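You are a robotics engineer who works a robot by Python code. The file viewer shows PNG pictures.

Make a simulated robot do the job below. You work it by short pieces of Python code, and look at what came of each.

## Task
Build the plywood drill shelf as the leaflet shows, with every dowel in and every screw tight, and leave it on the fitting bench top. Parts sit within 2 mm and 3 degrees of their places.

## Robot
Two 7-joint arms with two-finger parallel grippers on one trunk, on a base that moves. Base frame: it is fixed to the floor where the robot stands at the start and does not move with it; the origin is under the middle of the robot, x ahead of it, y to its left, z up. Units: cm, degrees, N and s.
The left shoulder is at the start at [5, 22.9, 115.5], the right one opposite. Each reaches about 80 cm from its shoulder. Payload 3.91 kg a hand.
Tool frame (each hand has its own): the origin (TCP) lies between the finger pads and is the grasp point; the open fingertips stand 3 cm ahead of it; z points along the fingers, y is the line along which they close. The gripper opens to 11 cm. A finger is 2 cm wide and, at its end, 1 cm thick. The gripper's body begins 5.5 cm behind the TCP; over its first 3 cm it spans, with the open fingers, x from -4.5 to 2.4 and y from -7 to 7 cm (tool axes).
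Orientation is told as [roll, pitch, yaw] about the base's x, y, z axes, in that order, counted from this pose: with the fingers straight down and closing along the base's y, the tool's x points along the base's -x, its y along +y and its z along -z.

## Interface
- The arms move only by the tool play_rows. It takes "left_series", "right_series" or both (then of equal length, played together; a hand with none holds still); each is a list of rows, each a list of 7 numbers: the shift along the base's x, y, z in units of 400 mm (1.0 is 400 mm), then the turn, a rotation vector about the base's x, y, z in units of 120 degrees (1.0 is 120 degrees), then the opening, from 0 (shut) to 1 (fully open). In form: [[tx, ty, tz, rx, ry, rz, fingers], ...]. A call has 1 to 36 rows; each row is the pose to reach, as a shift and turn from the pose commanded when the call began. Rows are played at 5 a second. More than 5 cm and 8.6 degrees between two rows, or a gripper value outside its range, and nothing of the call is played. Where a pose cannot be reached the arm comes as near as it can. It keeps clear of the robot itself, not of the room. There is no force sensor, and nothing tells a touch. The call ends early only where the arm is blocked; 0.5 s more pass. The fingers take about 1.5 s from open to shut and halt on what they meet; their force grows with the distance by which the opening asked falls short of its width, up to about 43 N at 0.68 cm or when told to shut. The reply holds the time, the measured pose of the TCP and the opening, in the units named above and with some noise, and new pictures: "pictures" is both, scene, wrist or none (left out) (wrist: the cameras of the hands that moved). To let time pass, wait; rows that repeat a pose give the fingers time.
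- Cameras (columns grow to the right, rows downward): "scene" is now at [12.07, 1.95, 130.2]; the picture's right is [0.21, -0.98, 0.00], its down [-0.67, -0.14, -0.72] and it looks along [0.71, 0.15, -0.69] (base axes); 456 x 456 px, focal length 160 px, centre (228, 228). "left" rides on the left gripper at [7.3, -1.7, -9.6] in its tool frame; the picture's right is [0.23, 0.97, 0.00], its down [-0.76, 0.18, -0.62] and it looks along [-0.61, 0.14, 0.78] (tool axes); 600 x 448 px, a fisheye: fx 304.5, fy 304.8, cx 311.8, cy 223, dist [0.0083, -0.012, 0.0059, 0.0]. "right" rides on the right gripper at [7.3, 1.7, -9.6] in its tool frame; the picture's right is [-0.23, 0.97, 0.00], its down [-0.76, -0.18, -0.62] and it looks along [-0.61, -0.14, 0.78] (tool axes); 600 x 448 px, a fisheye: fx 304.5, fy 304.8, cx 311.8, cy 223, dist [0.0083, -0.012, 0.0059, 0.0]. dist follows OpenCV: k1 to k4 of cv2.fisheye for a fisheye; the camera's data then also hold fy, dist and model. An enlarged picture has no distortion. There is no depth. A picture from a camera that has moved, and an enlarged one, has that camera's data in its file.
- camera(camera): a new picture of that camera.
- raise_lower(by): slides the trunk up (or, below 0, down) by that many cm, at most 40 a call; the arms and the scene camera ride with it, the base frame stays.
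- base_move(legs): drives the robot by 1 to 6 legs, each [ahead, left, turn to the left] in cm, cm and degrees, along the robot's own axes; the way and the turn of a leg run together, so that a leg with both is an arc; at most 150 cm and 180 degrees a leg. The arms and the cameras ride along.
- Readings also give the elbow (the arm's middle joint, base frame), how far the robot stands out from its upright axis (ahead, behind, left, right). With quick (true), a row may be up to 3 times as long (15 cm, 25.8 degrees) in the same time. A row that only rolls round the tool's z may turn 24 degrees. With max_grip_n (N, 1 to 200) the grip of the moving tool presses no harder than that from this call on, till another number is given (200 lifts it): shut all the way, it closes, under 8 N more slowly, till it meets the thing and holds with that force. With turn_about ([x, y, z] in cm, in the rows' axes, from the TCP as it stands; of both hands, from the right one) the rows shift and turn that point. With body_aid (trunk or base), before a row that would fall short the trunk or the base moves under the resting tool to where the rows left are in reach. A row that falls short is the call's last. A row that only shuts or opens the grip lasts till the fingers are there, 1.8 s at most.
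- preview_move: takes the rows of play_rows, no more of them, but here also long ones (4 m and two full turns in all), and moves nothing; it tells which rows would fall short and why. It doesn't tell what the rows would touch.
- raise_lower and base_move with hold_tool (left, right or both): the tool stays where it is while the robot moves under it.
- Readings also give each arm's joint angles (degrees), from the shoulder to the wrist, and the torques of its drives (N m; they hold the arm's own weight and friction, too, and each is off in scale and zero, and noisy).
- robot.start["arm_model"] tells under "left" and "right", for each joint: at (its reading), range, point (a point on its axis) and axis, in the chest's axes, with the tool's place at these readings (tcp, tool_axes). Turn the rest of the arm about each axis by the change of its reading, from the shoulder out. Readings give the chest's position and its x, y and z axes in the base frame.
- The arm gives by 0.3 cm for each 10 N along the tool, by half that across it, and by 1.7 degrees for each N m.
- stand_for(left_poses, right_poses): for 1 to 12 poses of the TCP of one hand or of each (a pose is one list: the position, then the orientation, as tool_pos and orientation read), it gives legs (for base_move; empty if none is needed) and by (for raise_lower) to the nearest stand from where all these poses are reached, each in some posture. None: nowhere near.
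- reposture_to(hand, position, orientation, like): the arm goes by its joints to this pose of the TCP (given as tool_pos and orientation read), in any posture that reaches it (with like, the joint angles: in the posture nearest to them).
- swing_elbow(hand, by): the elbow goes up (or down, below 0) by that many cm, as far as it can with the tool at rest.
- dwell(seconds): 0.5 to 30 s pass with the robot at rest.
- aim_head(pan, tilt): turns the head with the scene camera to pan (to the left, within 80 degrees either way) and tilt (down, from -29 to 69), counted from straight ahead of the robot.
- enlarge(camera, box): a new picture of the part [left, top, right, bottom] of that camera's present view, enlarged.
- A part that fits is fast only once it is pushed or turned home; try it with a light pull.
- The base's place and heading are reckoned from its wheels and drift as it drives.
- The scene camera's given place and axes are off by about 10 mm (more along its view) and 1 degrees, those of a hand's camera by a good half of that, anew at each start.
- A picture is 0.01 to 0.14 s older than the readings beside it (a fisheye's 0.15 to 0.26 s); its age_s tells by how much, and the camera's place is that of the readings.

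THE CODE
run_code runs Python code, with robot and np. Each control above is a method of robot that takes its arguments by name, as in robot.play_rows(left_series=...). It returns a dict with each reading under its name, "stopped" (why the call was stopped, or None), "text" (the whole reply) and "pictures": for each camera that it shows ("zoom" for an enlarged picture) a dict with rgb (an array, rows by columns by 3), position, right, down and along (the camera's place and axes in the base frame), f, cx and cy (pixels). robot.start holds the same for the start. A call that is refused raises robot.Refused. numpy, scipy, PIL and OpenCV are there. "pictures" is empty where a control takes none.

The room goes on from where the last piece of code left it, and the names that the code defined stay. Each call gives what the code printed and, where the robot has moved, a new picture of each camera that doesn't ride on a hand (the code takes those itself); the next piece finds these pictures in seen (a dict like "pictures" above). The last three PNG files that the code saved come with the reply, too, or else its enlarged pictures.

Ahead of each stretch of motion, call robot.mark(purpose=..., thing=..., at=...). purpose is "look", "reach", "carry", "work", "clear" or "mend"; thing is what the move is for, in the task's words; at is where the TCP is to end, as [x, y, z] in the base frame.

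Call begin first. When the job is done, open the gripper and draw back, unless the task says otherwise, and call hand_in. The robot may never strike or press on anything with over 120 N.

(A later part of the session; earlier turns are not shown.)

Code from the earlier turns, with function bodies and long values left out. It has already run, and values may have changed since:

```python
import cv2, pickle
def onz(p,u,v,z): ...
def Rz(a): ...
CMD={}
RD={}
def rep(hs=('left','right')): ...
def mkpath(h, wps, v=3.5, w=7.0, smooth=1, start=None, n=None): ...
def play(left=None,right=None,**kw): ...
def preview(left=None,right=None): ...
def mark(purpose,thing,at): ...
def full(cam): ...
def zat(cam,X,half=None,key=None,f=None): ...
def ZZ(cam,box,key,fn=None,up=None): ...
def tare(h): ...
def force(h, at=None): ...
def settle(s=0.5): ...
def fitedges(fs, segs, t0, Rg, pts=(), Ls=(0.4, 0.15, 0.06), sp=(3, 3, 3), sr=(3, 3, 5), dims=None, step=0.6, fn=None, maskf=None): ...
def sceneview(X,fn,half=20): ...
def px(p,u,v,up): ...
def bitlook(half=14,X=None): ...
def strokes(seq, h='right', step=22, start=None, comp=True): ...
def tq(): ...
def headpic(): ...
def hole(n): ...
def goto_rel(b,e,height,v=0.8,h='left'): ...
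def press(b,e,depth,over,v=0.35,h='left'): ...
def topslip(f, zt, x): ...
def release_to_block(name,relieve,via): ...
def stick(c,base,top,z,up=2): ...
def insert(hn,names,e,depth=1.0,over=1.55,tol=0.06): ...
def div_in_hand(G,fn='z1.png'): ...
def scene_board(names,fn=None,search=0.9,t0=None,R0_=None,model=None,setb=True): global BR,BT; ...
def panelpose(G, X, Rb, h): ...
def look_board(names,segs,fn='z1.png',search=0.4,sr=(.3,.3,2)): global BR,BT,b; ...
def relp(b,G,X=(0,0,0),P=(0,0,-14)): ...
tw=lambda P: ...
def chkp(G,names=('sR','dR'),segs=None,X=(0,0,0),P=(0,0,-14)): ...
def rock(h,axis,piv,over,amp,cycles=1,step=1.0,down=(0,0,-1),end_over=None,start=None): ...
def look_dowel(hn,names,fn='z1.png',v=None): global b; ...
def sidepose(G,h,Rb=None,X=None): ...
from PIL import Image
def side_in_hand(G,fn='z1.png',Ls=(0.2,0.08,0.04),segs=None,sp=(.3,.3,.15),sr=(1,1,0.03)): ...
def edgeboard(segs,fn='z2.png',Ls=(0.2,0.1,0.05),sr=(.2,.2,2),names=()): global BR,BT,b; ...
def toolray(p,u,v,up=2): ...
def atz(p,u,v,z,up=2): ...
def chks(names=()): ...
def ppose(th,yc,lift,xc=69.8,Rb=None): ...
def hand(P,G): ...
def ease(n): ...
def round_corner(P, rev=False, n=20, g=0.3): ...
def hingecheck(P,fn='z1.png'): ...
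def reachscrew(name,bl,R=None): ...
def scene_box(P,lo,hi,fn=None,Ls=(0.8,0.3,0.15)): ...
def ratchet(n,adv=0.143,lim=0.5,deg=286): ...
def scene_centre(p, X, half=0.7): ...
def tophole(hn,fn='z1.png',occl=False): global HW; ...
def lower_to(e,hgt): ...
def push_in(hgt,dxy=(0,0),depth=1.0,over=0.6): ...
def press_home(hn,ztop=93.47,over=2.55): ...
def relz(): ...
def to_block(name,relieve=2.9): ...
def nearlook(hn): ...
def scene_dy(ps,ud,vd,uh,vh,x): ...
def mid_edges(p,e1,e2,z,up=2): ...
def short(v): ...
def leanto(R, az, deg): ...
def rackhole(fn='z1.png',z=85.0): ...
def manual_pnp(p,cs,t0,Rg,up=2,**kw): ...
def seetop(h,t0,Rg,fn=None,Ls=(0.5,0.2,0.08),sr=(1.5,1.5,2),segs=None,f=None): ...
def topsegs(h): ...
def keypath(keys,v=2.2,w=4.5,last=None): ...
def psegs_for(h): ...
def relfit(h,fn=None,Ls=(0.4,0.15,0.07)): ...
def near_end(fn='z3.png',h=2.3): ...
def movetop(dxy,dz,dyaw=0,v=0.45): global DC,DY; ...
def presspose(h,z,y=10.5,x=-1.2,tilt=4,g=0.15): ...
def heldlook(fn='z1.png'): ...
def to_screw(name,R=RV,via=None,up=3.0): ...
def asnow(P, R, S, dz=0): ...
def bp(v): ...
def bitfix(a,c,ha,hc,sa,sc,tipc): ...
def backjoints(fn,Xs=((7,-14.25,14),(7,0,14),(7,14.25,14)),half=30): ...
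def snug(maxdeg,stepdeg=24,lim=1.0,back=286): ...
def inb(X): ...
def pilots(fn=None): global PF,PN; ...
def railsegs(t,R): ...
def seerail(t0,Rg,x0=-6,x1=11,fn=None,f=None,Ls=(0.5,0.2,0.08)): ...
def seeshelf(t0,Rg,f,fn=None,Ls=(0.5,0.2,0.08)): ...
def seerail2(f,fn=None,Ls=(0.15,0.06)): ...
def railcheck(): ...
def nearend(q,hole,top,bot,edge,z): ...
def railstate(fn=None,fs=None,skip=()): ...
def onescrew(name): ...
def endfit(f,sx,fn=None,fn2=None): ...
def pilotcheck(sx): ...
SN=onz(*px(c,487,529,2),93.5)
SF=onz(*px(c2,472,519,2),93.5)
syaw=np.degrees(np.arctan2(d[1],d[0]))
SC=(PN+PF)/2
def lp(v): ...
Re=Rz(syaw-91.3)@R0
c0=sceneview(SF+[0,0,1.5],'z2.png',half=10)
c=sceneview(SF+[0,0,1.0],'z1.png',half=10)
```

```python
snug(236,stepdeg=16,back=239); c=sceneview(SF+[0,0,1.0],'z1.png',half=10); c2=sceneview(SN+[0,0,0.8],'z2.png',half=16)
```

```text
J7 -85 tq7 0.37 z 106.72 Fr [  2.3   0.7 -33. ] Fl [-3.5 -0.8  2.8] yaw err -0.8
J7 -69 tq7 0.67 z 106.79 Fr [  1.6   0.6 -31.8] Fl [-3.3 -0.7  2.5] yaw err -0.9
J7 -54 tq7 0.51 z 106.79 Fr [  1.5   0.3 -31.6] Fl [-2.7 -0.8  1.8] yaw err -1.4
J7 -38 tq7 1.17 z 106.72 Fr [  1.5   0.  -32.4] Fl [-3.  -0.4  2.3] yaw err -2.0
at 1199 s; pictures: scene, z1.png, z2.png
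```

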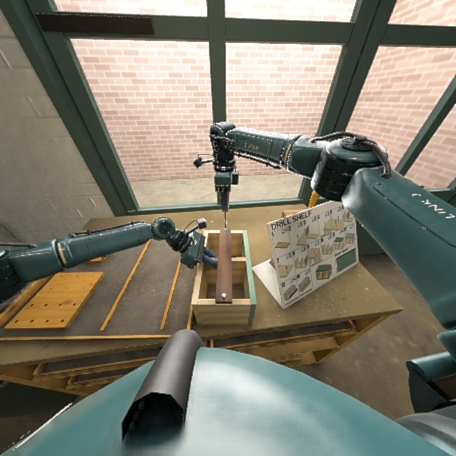

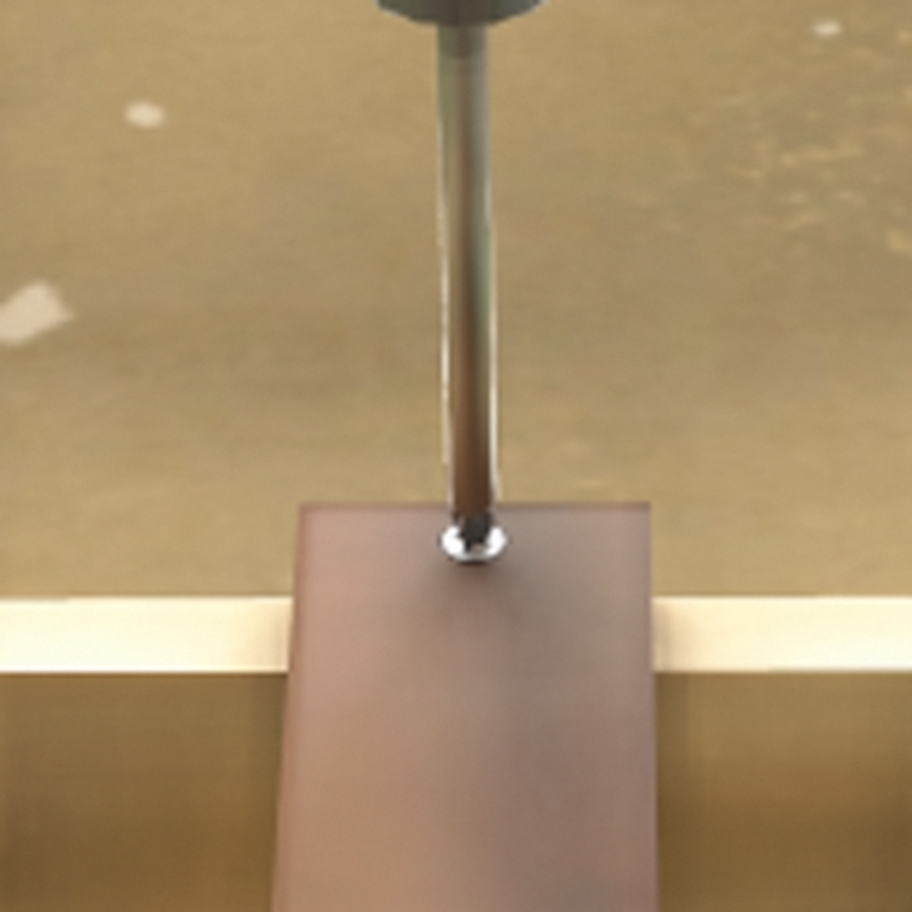

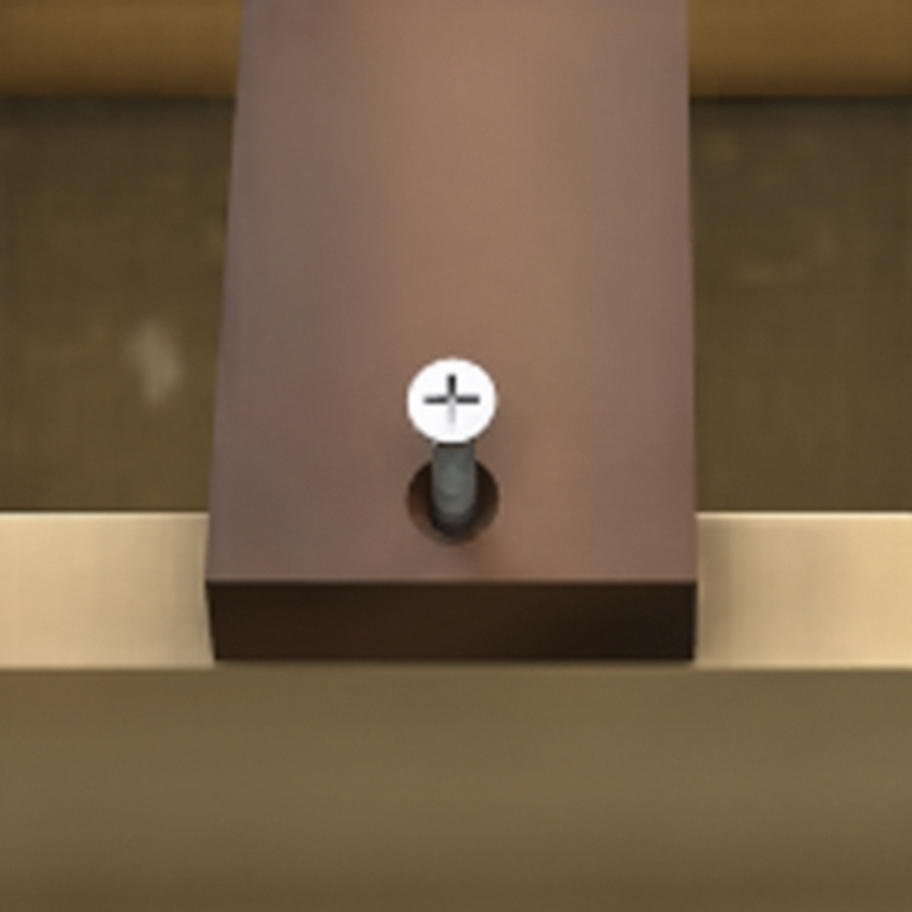

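```python
for k in range(2):
    play(right=strokes([(5,0)],step=12)); tq()
    if RD['right_joint torques'][6]>1.28: break
a=ZZ('right',[266,70,366,170],'r1','z1.png',1.5); c2=sceneview(SN+[0,0,0.8],'z2.png',half=16); print(RD['right_orientation'])
```

```text
J7 -33 tq7 1.18 z 106.72 Fr [  0.8  -0.4 -32.4] Fl [-3.3  0.   2.9] yaw err -2.1
J7 -28 tq7 1.65 z 106.71 Fr [  0.3  -0.6 -29.1] Fl [-2.8  0.1  2.3] yaw err -2.1
[0.7, 0.3, -102.9]
at 1200 s; pictures: scene, z1.png, z2.png
```

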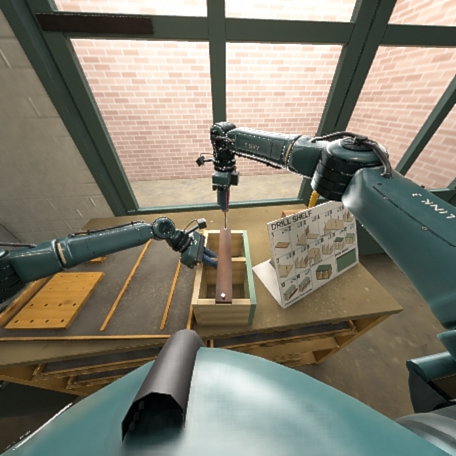

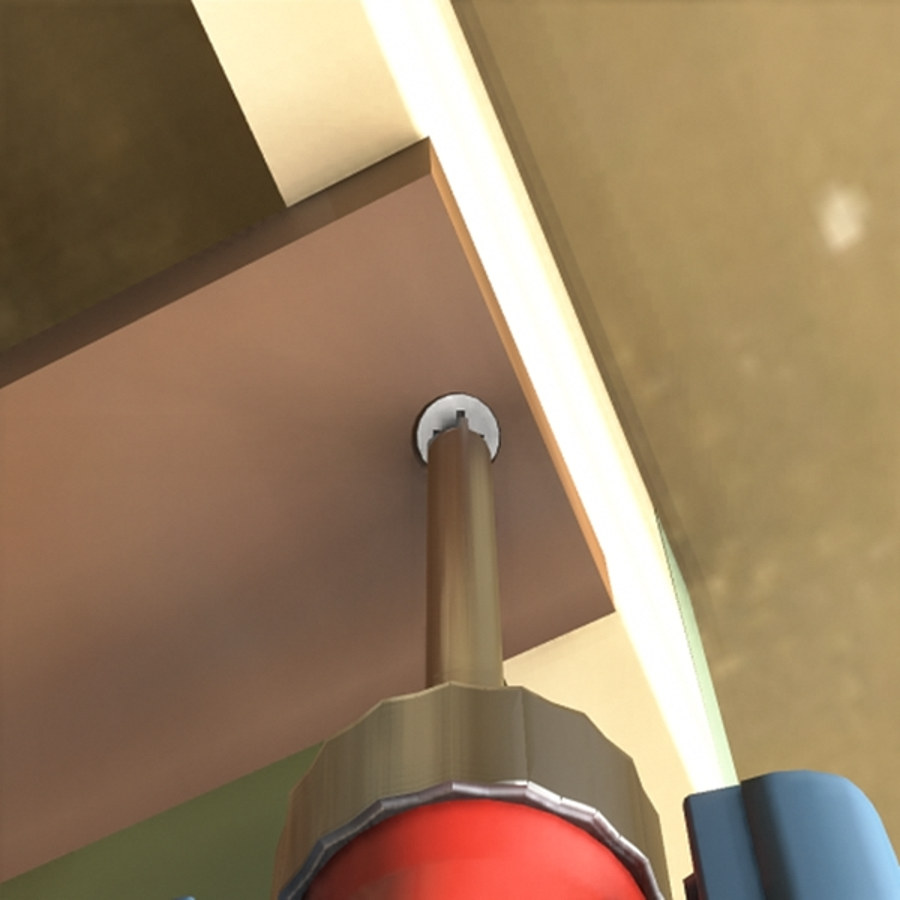

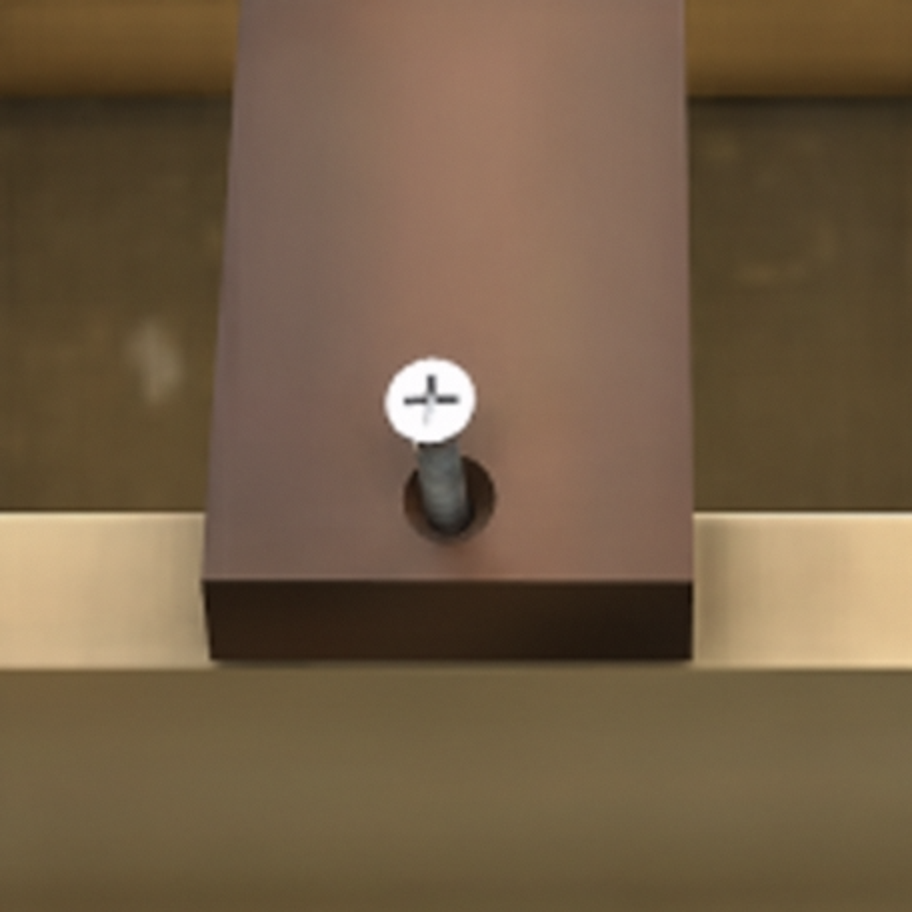

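```python
p1=strokes([(-2.5,0)],step=12); st=p1[-1]; top=np.array([st[0][0],st[0][1],RD['right_tool_pos'][2]])
BIT=np.array([0.0,0.03,13.6]); hv=SN+[0.08,0.2,1.68+1.1]-Re@BIT
p2=mkpath('right',[(top+[0,0,1.2],None,0,1.0),(top+[-3,0,3.8],None,0,2.5),(hv+[2.5,0,1.3],Re,0),(hv,Re,0,1.5)],v=4,smooth=1,start=st)
print(len(p2),preview(right=p1+p2))
mark('reach','rail screw',hv-[0,0,1.4]); play(right=p1+p2); settle(); rep()
a,c=bitlook(half=14,X=SN+[0,0,2.0])
```

```text
14 every row is in reach
t 1203.9 stopped None base [20.24, -13.09, 10.1] chest z 119.09
left [66.89 -6.42 91.65] [0.1, 45.3, 91.2] w 1.47 err [-0.11 -0.22  0.05] [-0.3   0.06 -0.13] 
    q [74.1, 28.1, -92.5, 85.5, 114.2, -48.0, 122.3] elbow [46.23, 27.79, 111.27]
right [ 52.84 -10.66 109.89] [0.0, 0.0, -90.0] w 2.65 err [ 0.01 -0.04  0.01] [0.   0.   0.04] 
    q [110.0, 23.8, -90.2, 118.1, -70.0, 88.4, 13.9] elbow [58.26, -40.01, 128.97]
at 1204 s; pictures: scene, z1.png, z2.png
```

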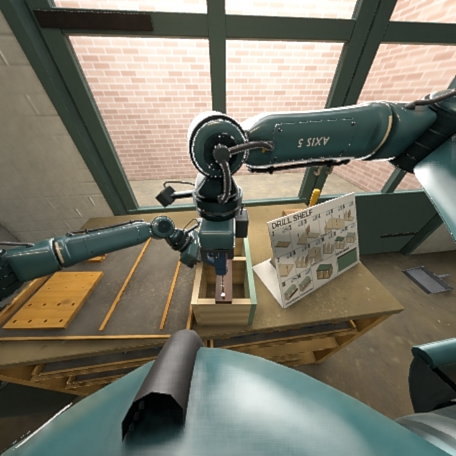

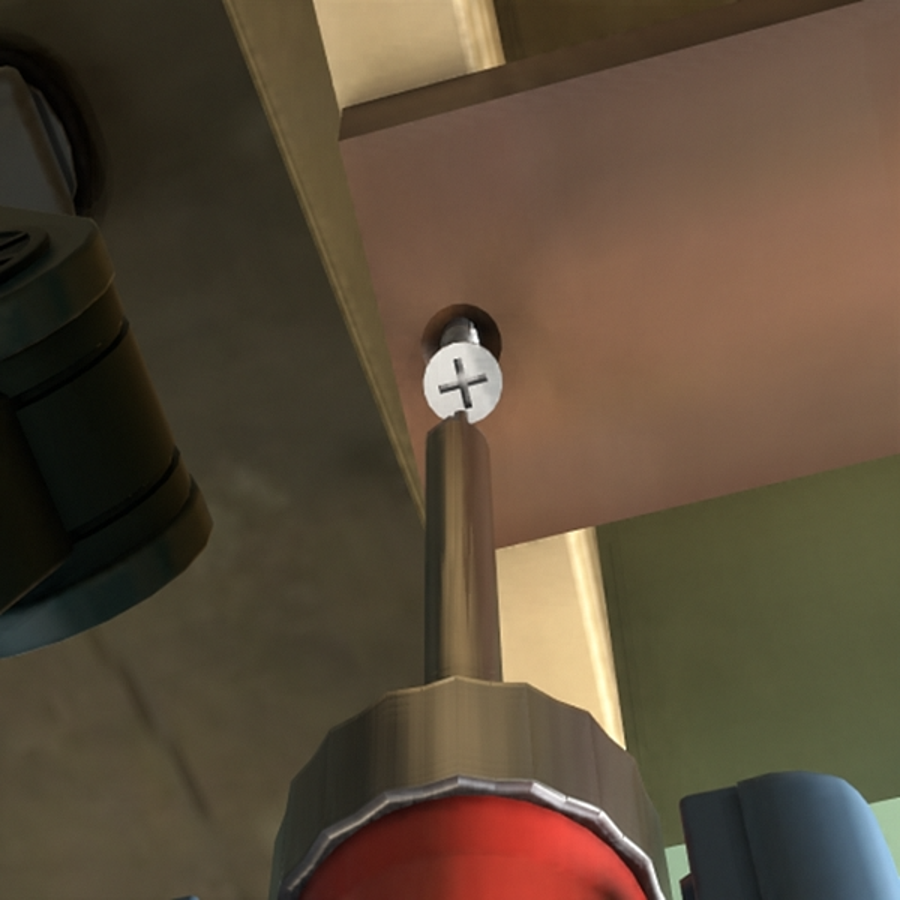

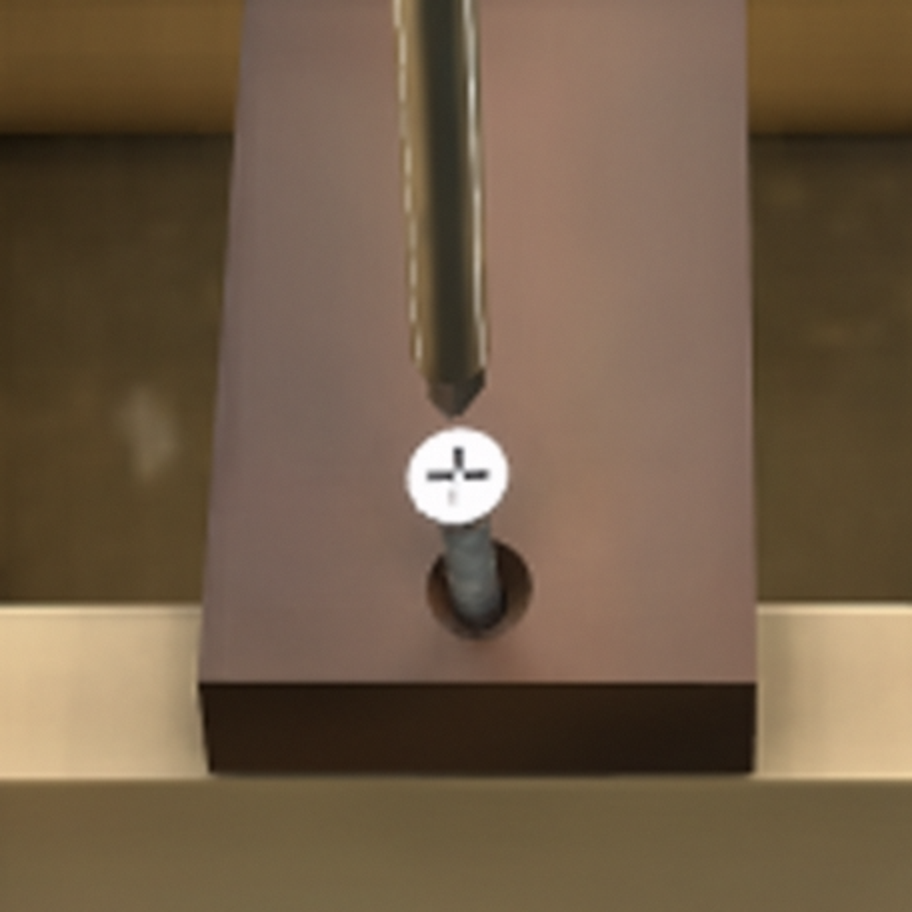

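```python
Hd,Tp,b,Rt=bitfix(a,c,(462.5,382.5),(457.5,475),(458,438),(451,362),(454,418)); d=Hd-Tp; print('lean of screw',(Hd-onz(*px(c,479,588,2),93.5)).round(2))
BIT=np.array([b[0],b[1],13.6]); p0,Rc,_=CMD['right']; tip=p0+Rc@BIT+[d[0],d[1],d[2]+0.2]; R1=Rz(19)@Rc
play(right=mkpath('right',[(tip-R1@BIT,R1,0)],v=0.4,w=8)); settle(); rep(('right',)); a,c=bitlook(half=14,X=SN+[0,0,2.0])
```

```text
head [ 52.89 -10.6   95.15] [0.021, 0.021] shoulder [ 52.85 -10.58  96.89] [0.0, 0.0] tip [ 52.85 -10.58  96.06] len 0.82 in tool [ 0.04  0.03 13.72] head-tip [ 0.04 -0.02 -0.92]
lean of screw [0.08 0.12 1.65]
t 1205.4 stopped None base [20.24, -13.09, 10.1] chest z 119.06
right [ 52.86 -10.47 109.16] [-0.1, -0.1, -71.2] w 2.65 err [-0.03  0.18 -0.  ] [-0.13  0.06 -0.16] 
    q [108.1, 23.7, -89.7, 118.1, -71.7, 89.0, -4.5] elbow [58.33, -40.08, 128.07]
at 1205 s; pictures: scene, z1.png, z2.png
```

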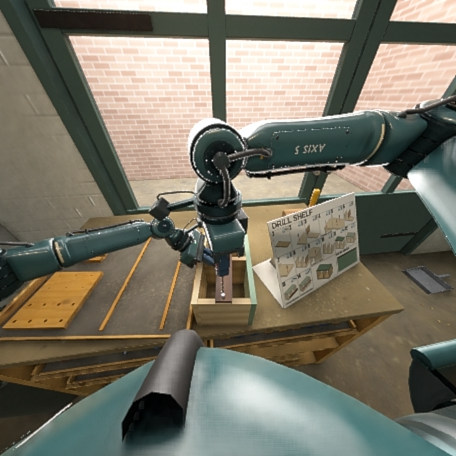

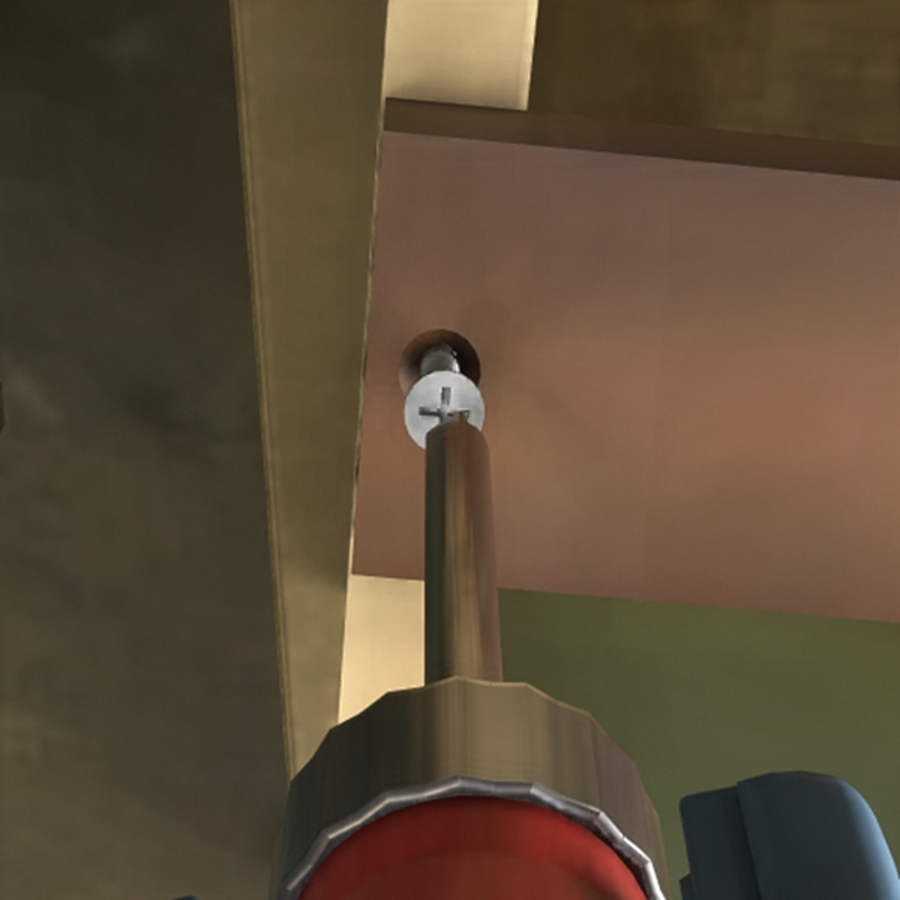

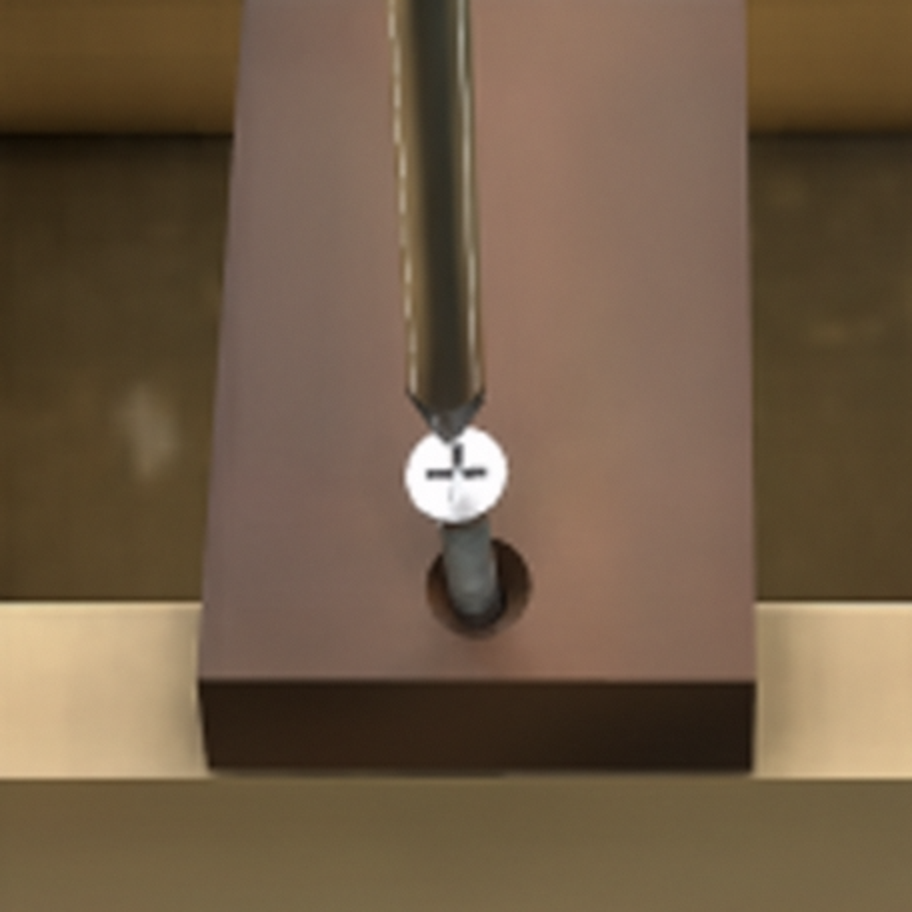

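```python
Hd,Tp,b,Rt=bitfix(a,c,(444.5,411.5),(456.5,473),(458,438),(446,392),(449,443)); d=Hd-Tp
if np.linalg.norm(d[:2])<0.25:
    mark('work','rail screw',SN+[0,0,13.3]); tare('right'); tare('left'); p0,Rc,_=CMD['right']; e=np.array(RD['right_tool_pos'])-p0
    dd=np.array([d[0]+0.5*e[0],d[1]+0.5*e[1],0]); dz=d[2]-0.45+0.5*e[2]
    play(right=mkpath('right',[(p0+dd+[0,0,-0.03],None,0,0.1),(p0+dd+[0,0,dz],None,0,0.3)],smooth=0)); settle(); tq(); rep(('right',)); a,c=bitlook(half=14,X=SN+[0,0,2.0])
```

```text
head [ 52.95 -10.61  95.08] [0.052, 0.052] shoulder [ 53.07 -10.54  96.07] [0.041, 0.041] tip [ 53.07 -10.54  95.25] len 0.81 in tool [ 0.01  0.01 13.93] head-tip [-0.12 -0.07 -0.17]
J7 -4 tq7 0.05 z 108.42 Fr [ 0.  -0.1 -0.7] Fl [ 0.2 -0.3 -0.8] yaw err 0.3
t 1207.1 stopped None base [20.24, -13.09, 10.1] chest z 119.06
right [ 52.83 -10.62 108.42] [-0.1, -0.1, -71.3] w 2.65 err [ 0.07  0.01 -0.12] [-0.13  0.06 -0.26] 
    q [107.6, 23.7, -90.2, 118.8, -72.5, 88.4, -4.0] elbow [58.44, -40.22, 127.69]
at 1207 s; pictures: scene, z1.png, z2.png
```

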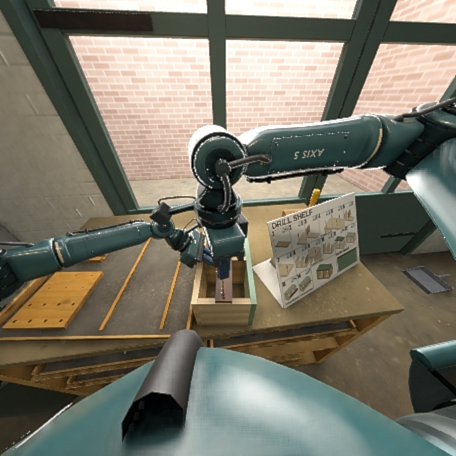

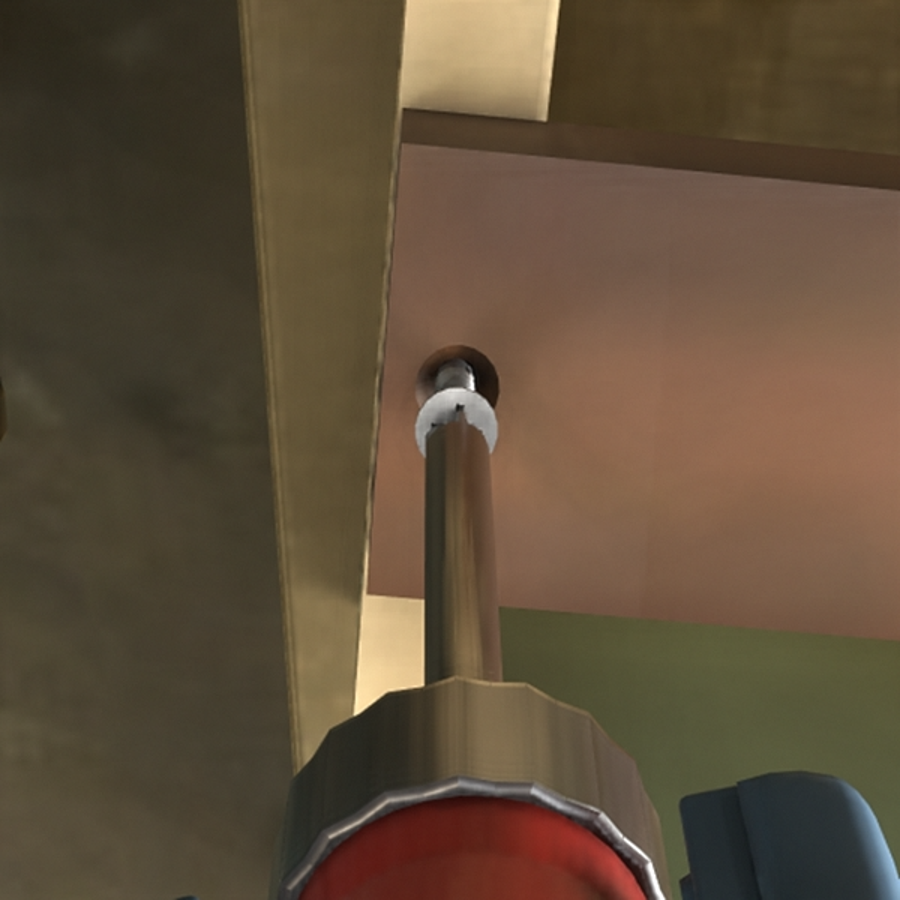

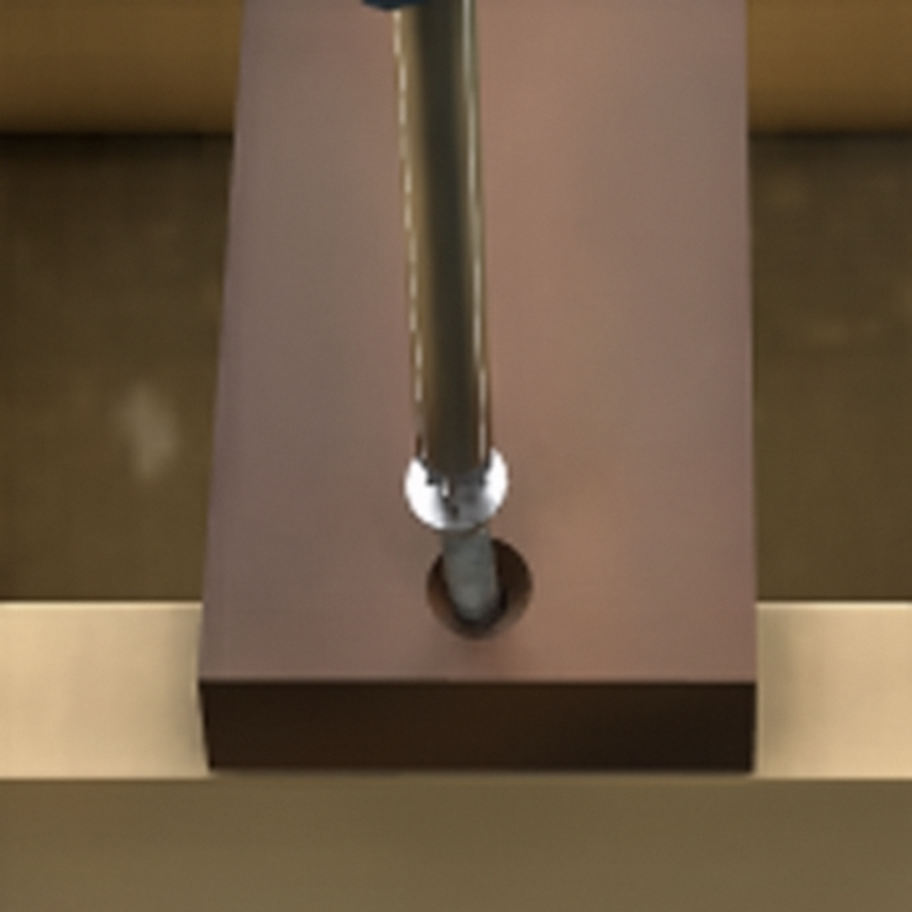

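```python
BIT=np.array([0.03,0.02,13.6]); p0,Rc,_=CMD['right']; st=[p0+[-0.02,-0.17,-0.2],Rc,0]
play(right=[[p0+[-0.01,-0.09,-0.1],Rc,0],st]+strokes([(0,0.4),(142,0.09)],step=23.9,start=st)); tq(); c0=sceneview(SN+[0,0,1.5],'z2.png',half=14)
if force('right',BIT)[2]>-28 and RD['right_joint torques'][6]<0.4: ratchet(2,adv=0.143)
c=sceneview(SN+[0,0,1.5],'z1.png',half=14)
```

```text
J7 133 tq7 0.16 z 108.43 Fr [  0.3   1.6 -13.9] Fl [-1.   0.8 -1. ] yaw err -0.2
J7 133 tq7 0.21 z 108.23 Fr [  0.1   2.5 -14.1] Fl [-1.5  0.9 -0.3] yaw err -0.1
J7 134 tq7 0.2 z 108.1 Fr [  0.3   2.8 -15.7] Fl [-1.6  0.5 -0.8] yaw err 0.1
at 1220 s; pictures: scene, z2.png, z1.png
```

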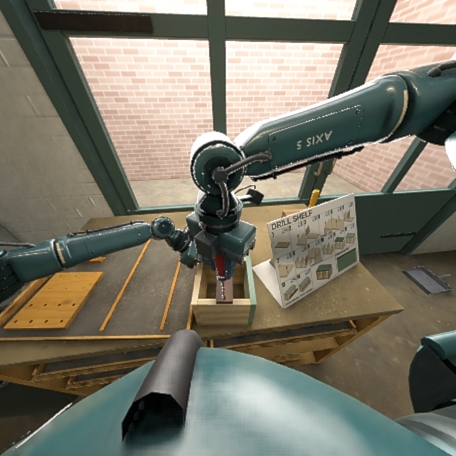

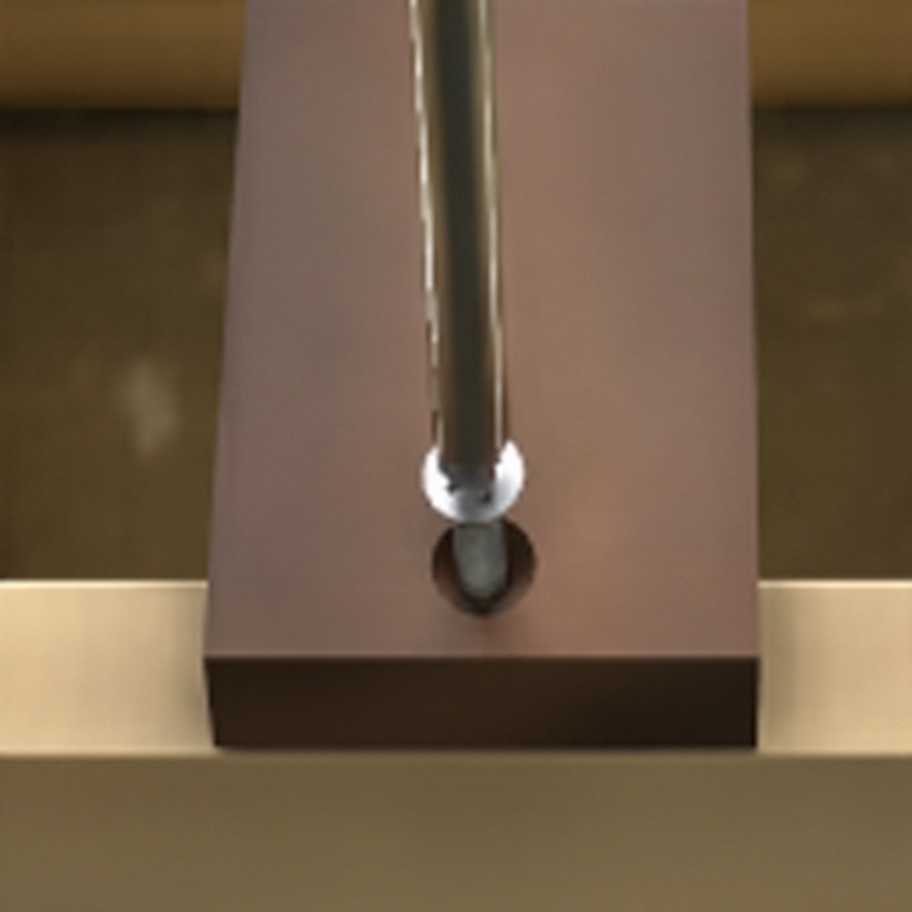

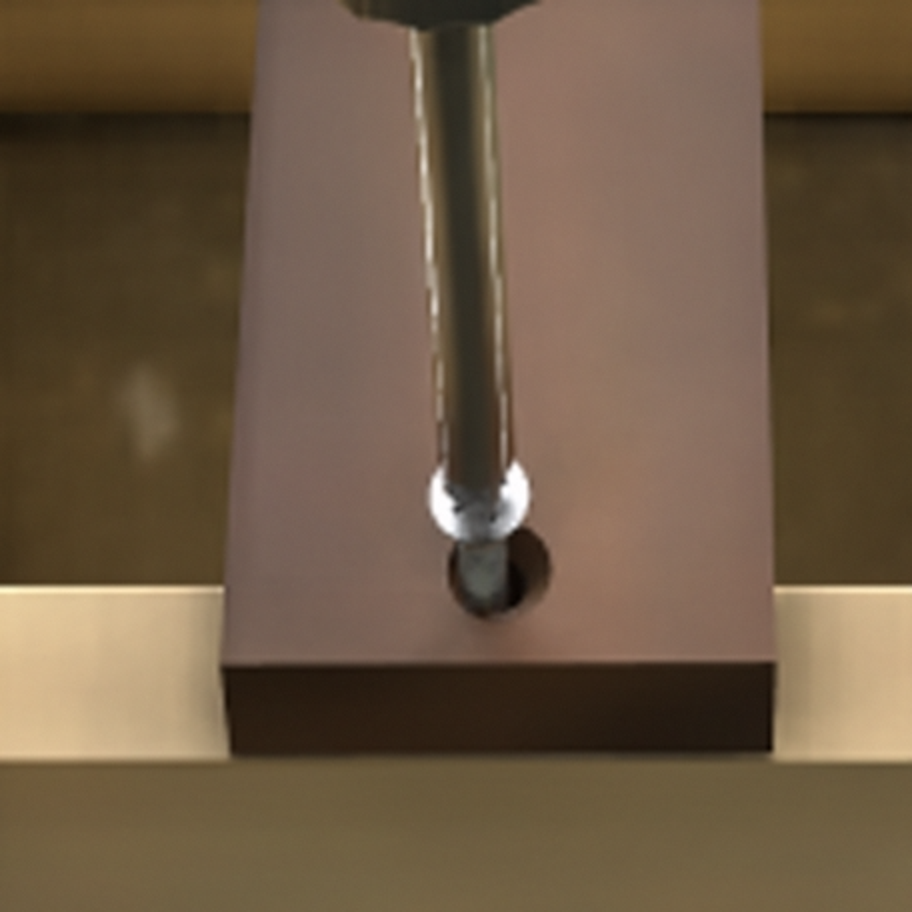

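```python
print(stick(c,(484,570),(479,496),93.5))
def nearstate(fn=None):
    fs=full('scene'); Rg=Rz(syaw)
    segs={'scene':[((-13,y,0),(-6,y,0)) for y in(-7,7)]+[((-14.5,y,0),(-6,y,0)) for y in(-8.5,8.5)]+[((x,s*3.2,0),(x,s*6.7,0)) for x in(-15+0.04,-13.54) for s in(-1,1)]}
    ts,Rs_,i=fitedges([fs],segs,SC,Rg,Ls=(0.4,0.15,0.08),sr=(0.05,0.05,0.2),sp=(1,1,0.02),step=0.5)
    segs={'scene':[((-14.7,s*2.2,0),(-9,s*2.2,0)) for s in(-1,1)]+[((-15,-2,0),(-15,2,0))]}
    tr,Rr_,j=fitedges([fs],segs,ts+[0,0,1.5],Rs_,Ls=(0.3,0.1,0.06),sr=(0.02,0.02,0.5),sp=(1,1,0.01),step=0.4,fn=fn); print('near rail end in shelf',(Rs_.T@(tr+Rr_@[-14.25,0,0]-ts)-[-14.25,0,0]).round(2),'inl %.2f %.2f'%(i['inl'],j['inl']))
nearstate(); a=ZZ('right',[266,70,366,170],'r1','z1.png',1.5)
f=full('left'); q=zat('left',lp([-14.3,1.5,0.8]),half=30,f=f); Image.fromarray(cv2.resize(q['rgb'],None,fx=1.5,fy=1.5,interpolation=cv2.INTER_CUBIC)).save('z2.png')
```

```text
[-0.    0.01  1.18]
near rail end in shelf [ 0.08 -0.14  1.51] inl 0.84 1.00
at 1220 s; pictures: z1.png, z2.png
```

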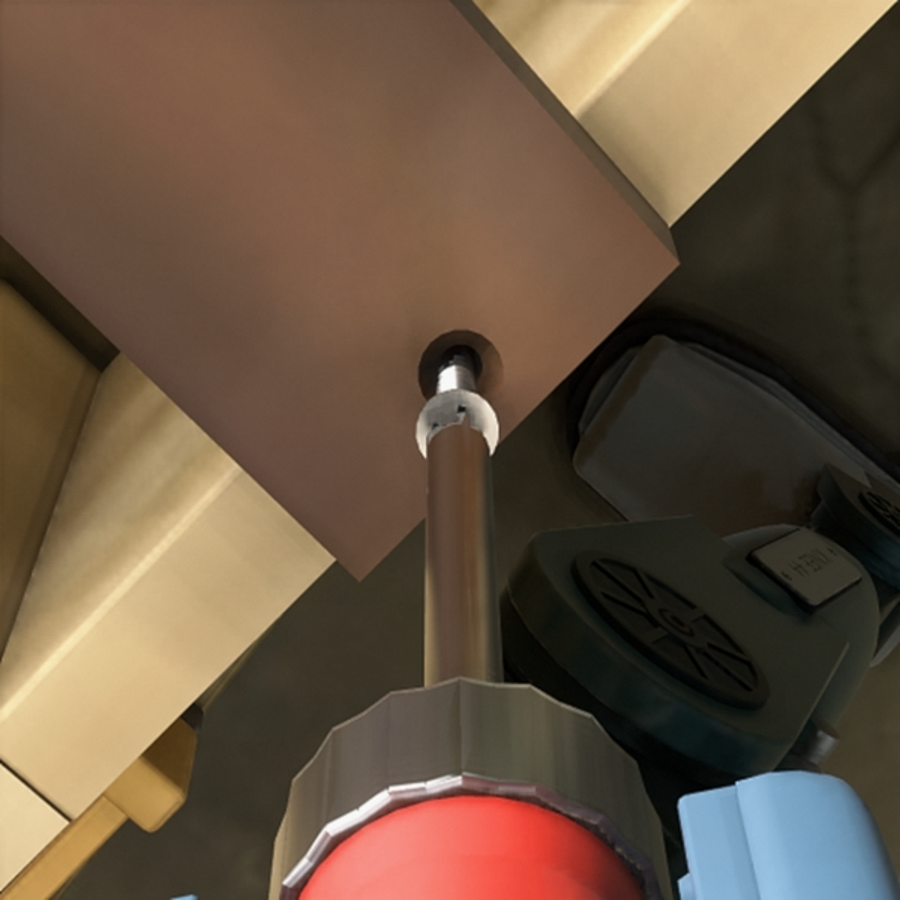

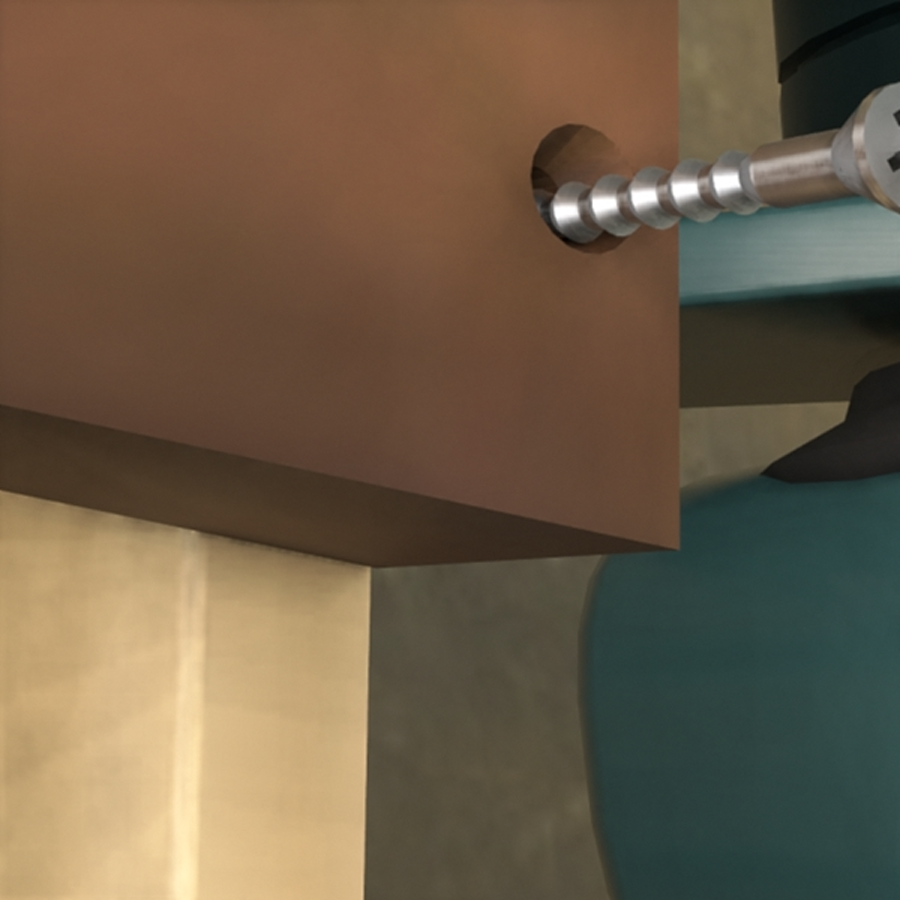

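```python
for k in range(2):
    ratchet(1,adv=0.16); nearstate()
c=sceneview(SN+[0,0,1.5],'z1.png',half=14)
```

```text
J7 134 tq7 0.27 z 108.0 Fr [ -0.    1.8 -15. ] Fl [-1.   0.1 -1. ] yaw err -0.1
near rail end in shelf [ 0.04 -0.14  1.52] inl 0.84 1.00
J7 134 tq7 0.29 z 107.78 Fr [  0.2   3.  -16.2] Fl [-1.7 -0.4 -0.6] yaw err -0.5
near rail end in shelf [ 0.08 -0.15  1.51] inl 0.85 1.00
at 1230 s; pictures: scene, z1.png
```

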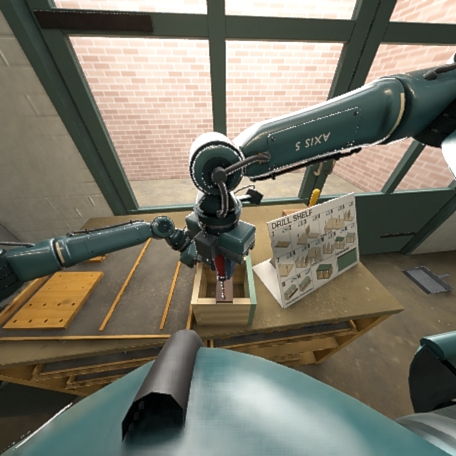

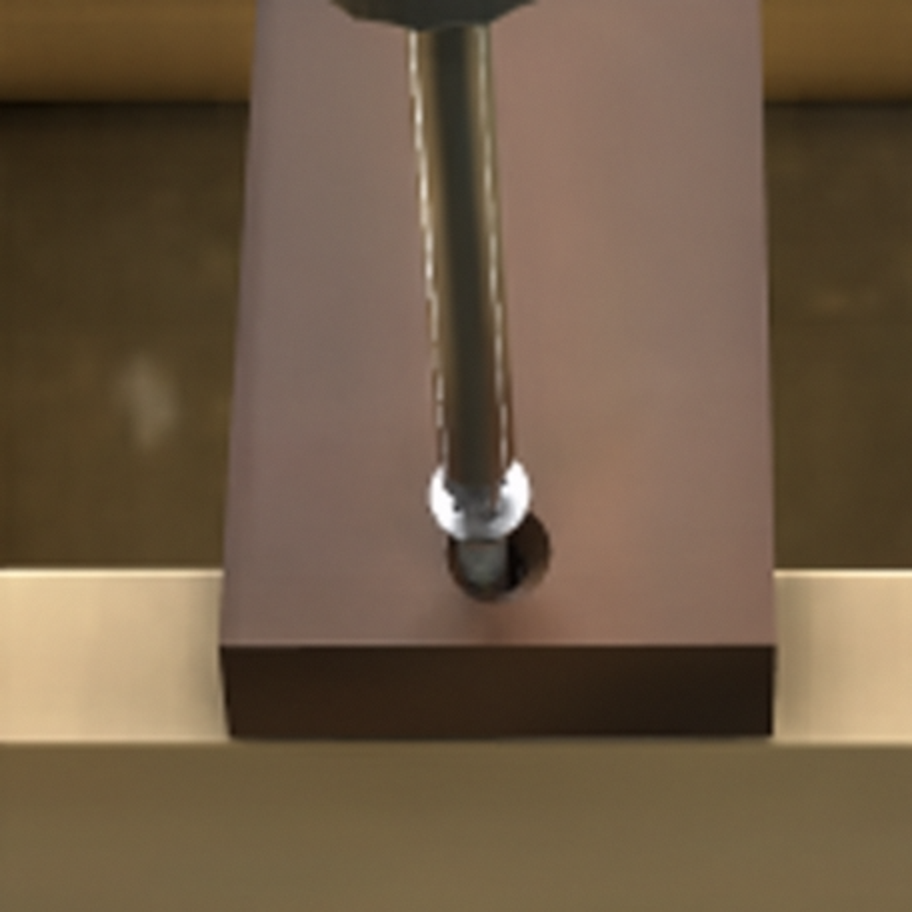

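```python
ratchet(4,adv=0.18); nearstate(); c0=sceneview(SN+[0,0,1.0],'z2.png',half=14)
ratchet(1,adv=0.3,lim=0.6); nearstate(); c=sceneview(SN+[0,0,1.0],'z1.png',half=14)
```

```text
J7 134 tq7 0.23 z 107.68 Fr [  0.6   3.2 -16.9] Fl [-2.3 -0.5 -0.4] yaw err -0.5
J7 135 tq7 0.37 z 107.56 Fr [  0.9   3.2 -19.8] Fl [-2.9 -0.3 -0.2] yaw err -0.5
J7 135 tq7 0.45 z 107.45 Fr [  0.8   3.4 -20. ] Fl [-3.2  0.3  0.5] yaw err -0.4
J7 135 tq7 0.43 z 107.41 Fr [  0.4   2.5 -19.9] Fl [-2.4 -0.7 -0.6] yaw err -0.3
near rail end in shelf [ 0.07 -0.15  1.51] inl 0.78 1.00
J7 135 tq7 0.51 z 107.33 Fr [  1.1   1.  -21.3] Fl [-3.4 -0.3  0.6] yaw err -0.9
near rail end in shelf [ 0.08 -0.1   1.51] inl 0.79 1.00
at 1257 s; pictures: scene, z2.png, z1.png
```

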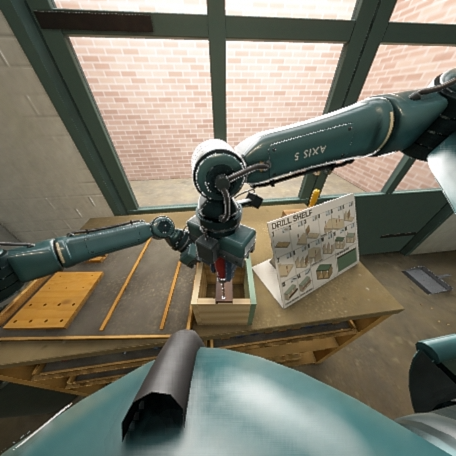

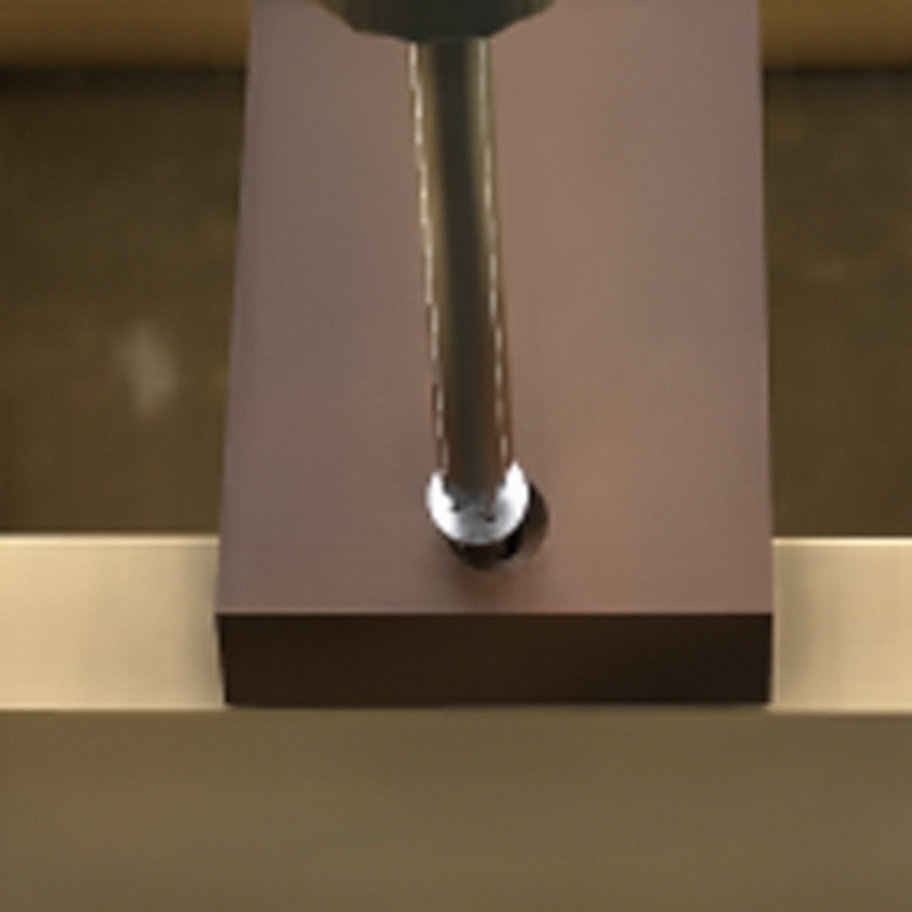

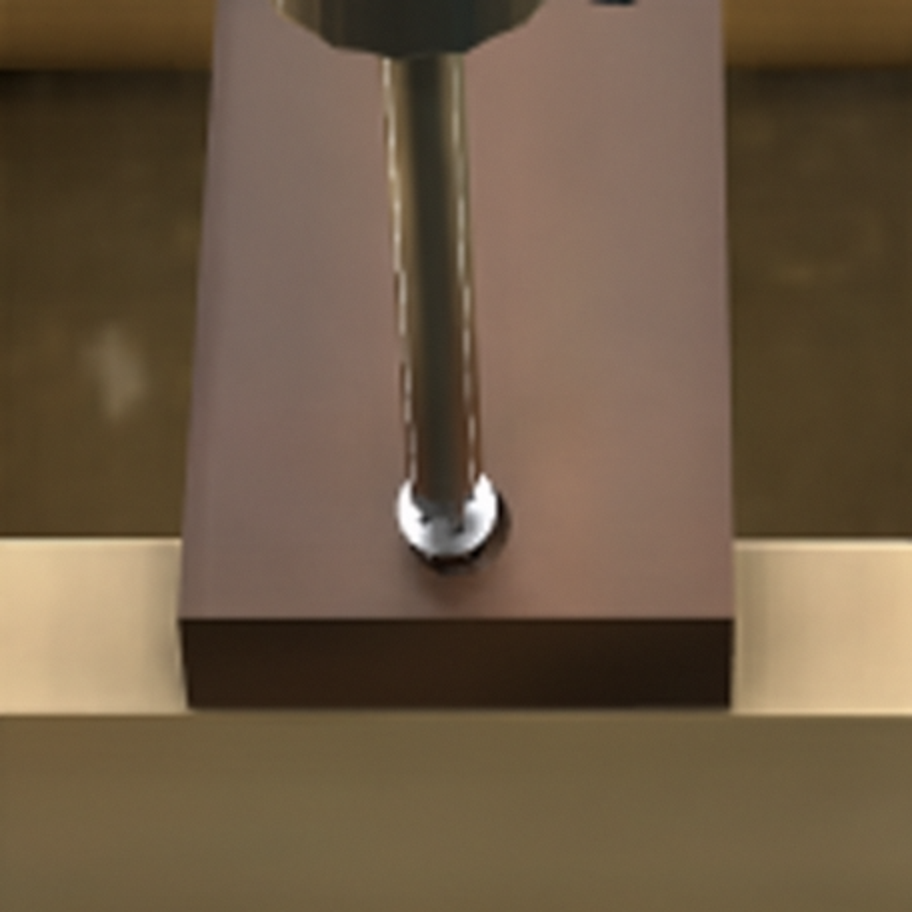

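```python
mark('work','near rail screw',CMD['right'][0]-[0,0,0.4])
ratchet(1,adv=0.4,lim=0.65)
sceneview(SN+[0,0,1],'z1.png',half=14); nearstate()
```

```text
J7 135 tq7 0.47 z 107.02 Fr [  0.4   4.4 -32.4] Fl [-4.1 -1.3  0.6] yaw err -0.8
near rail end in shelf [ 0.07 -0.04  1.51] inl 0.77 1.00
at 1262 s; pictures: scene, z1.png
```

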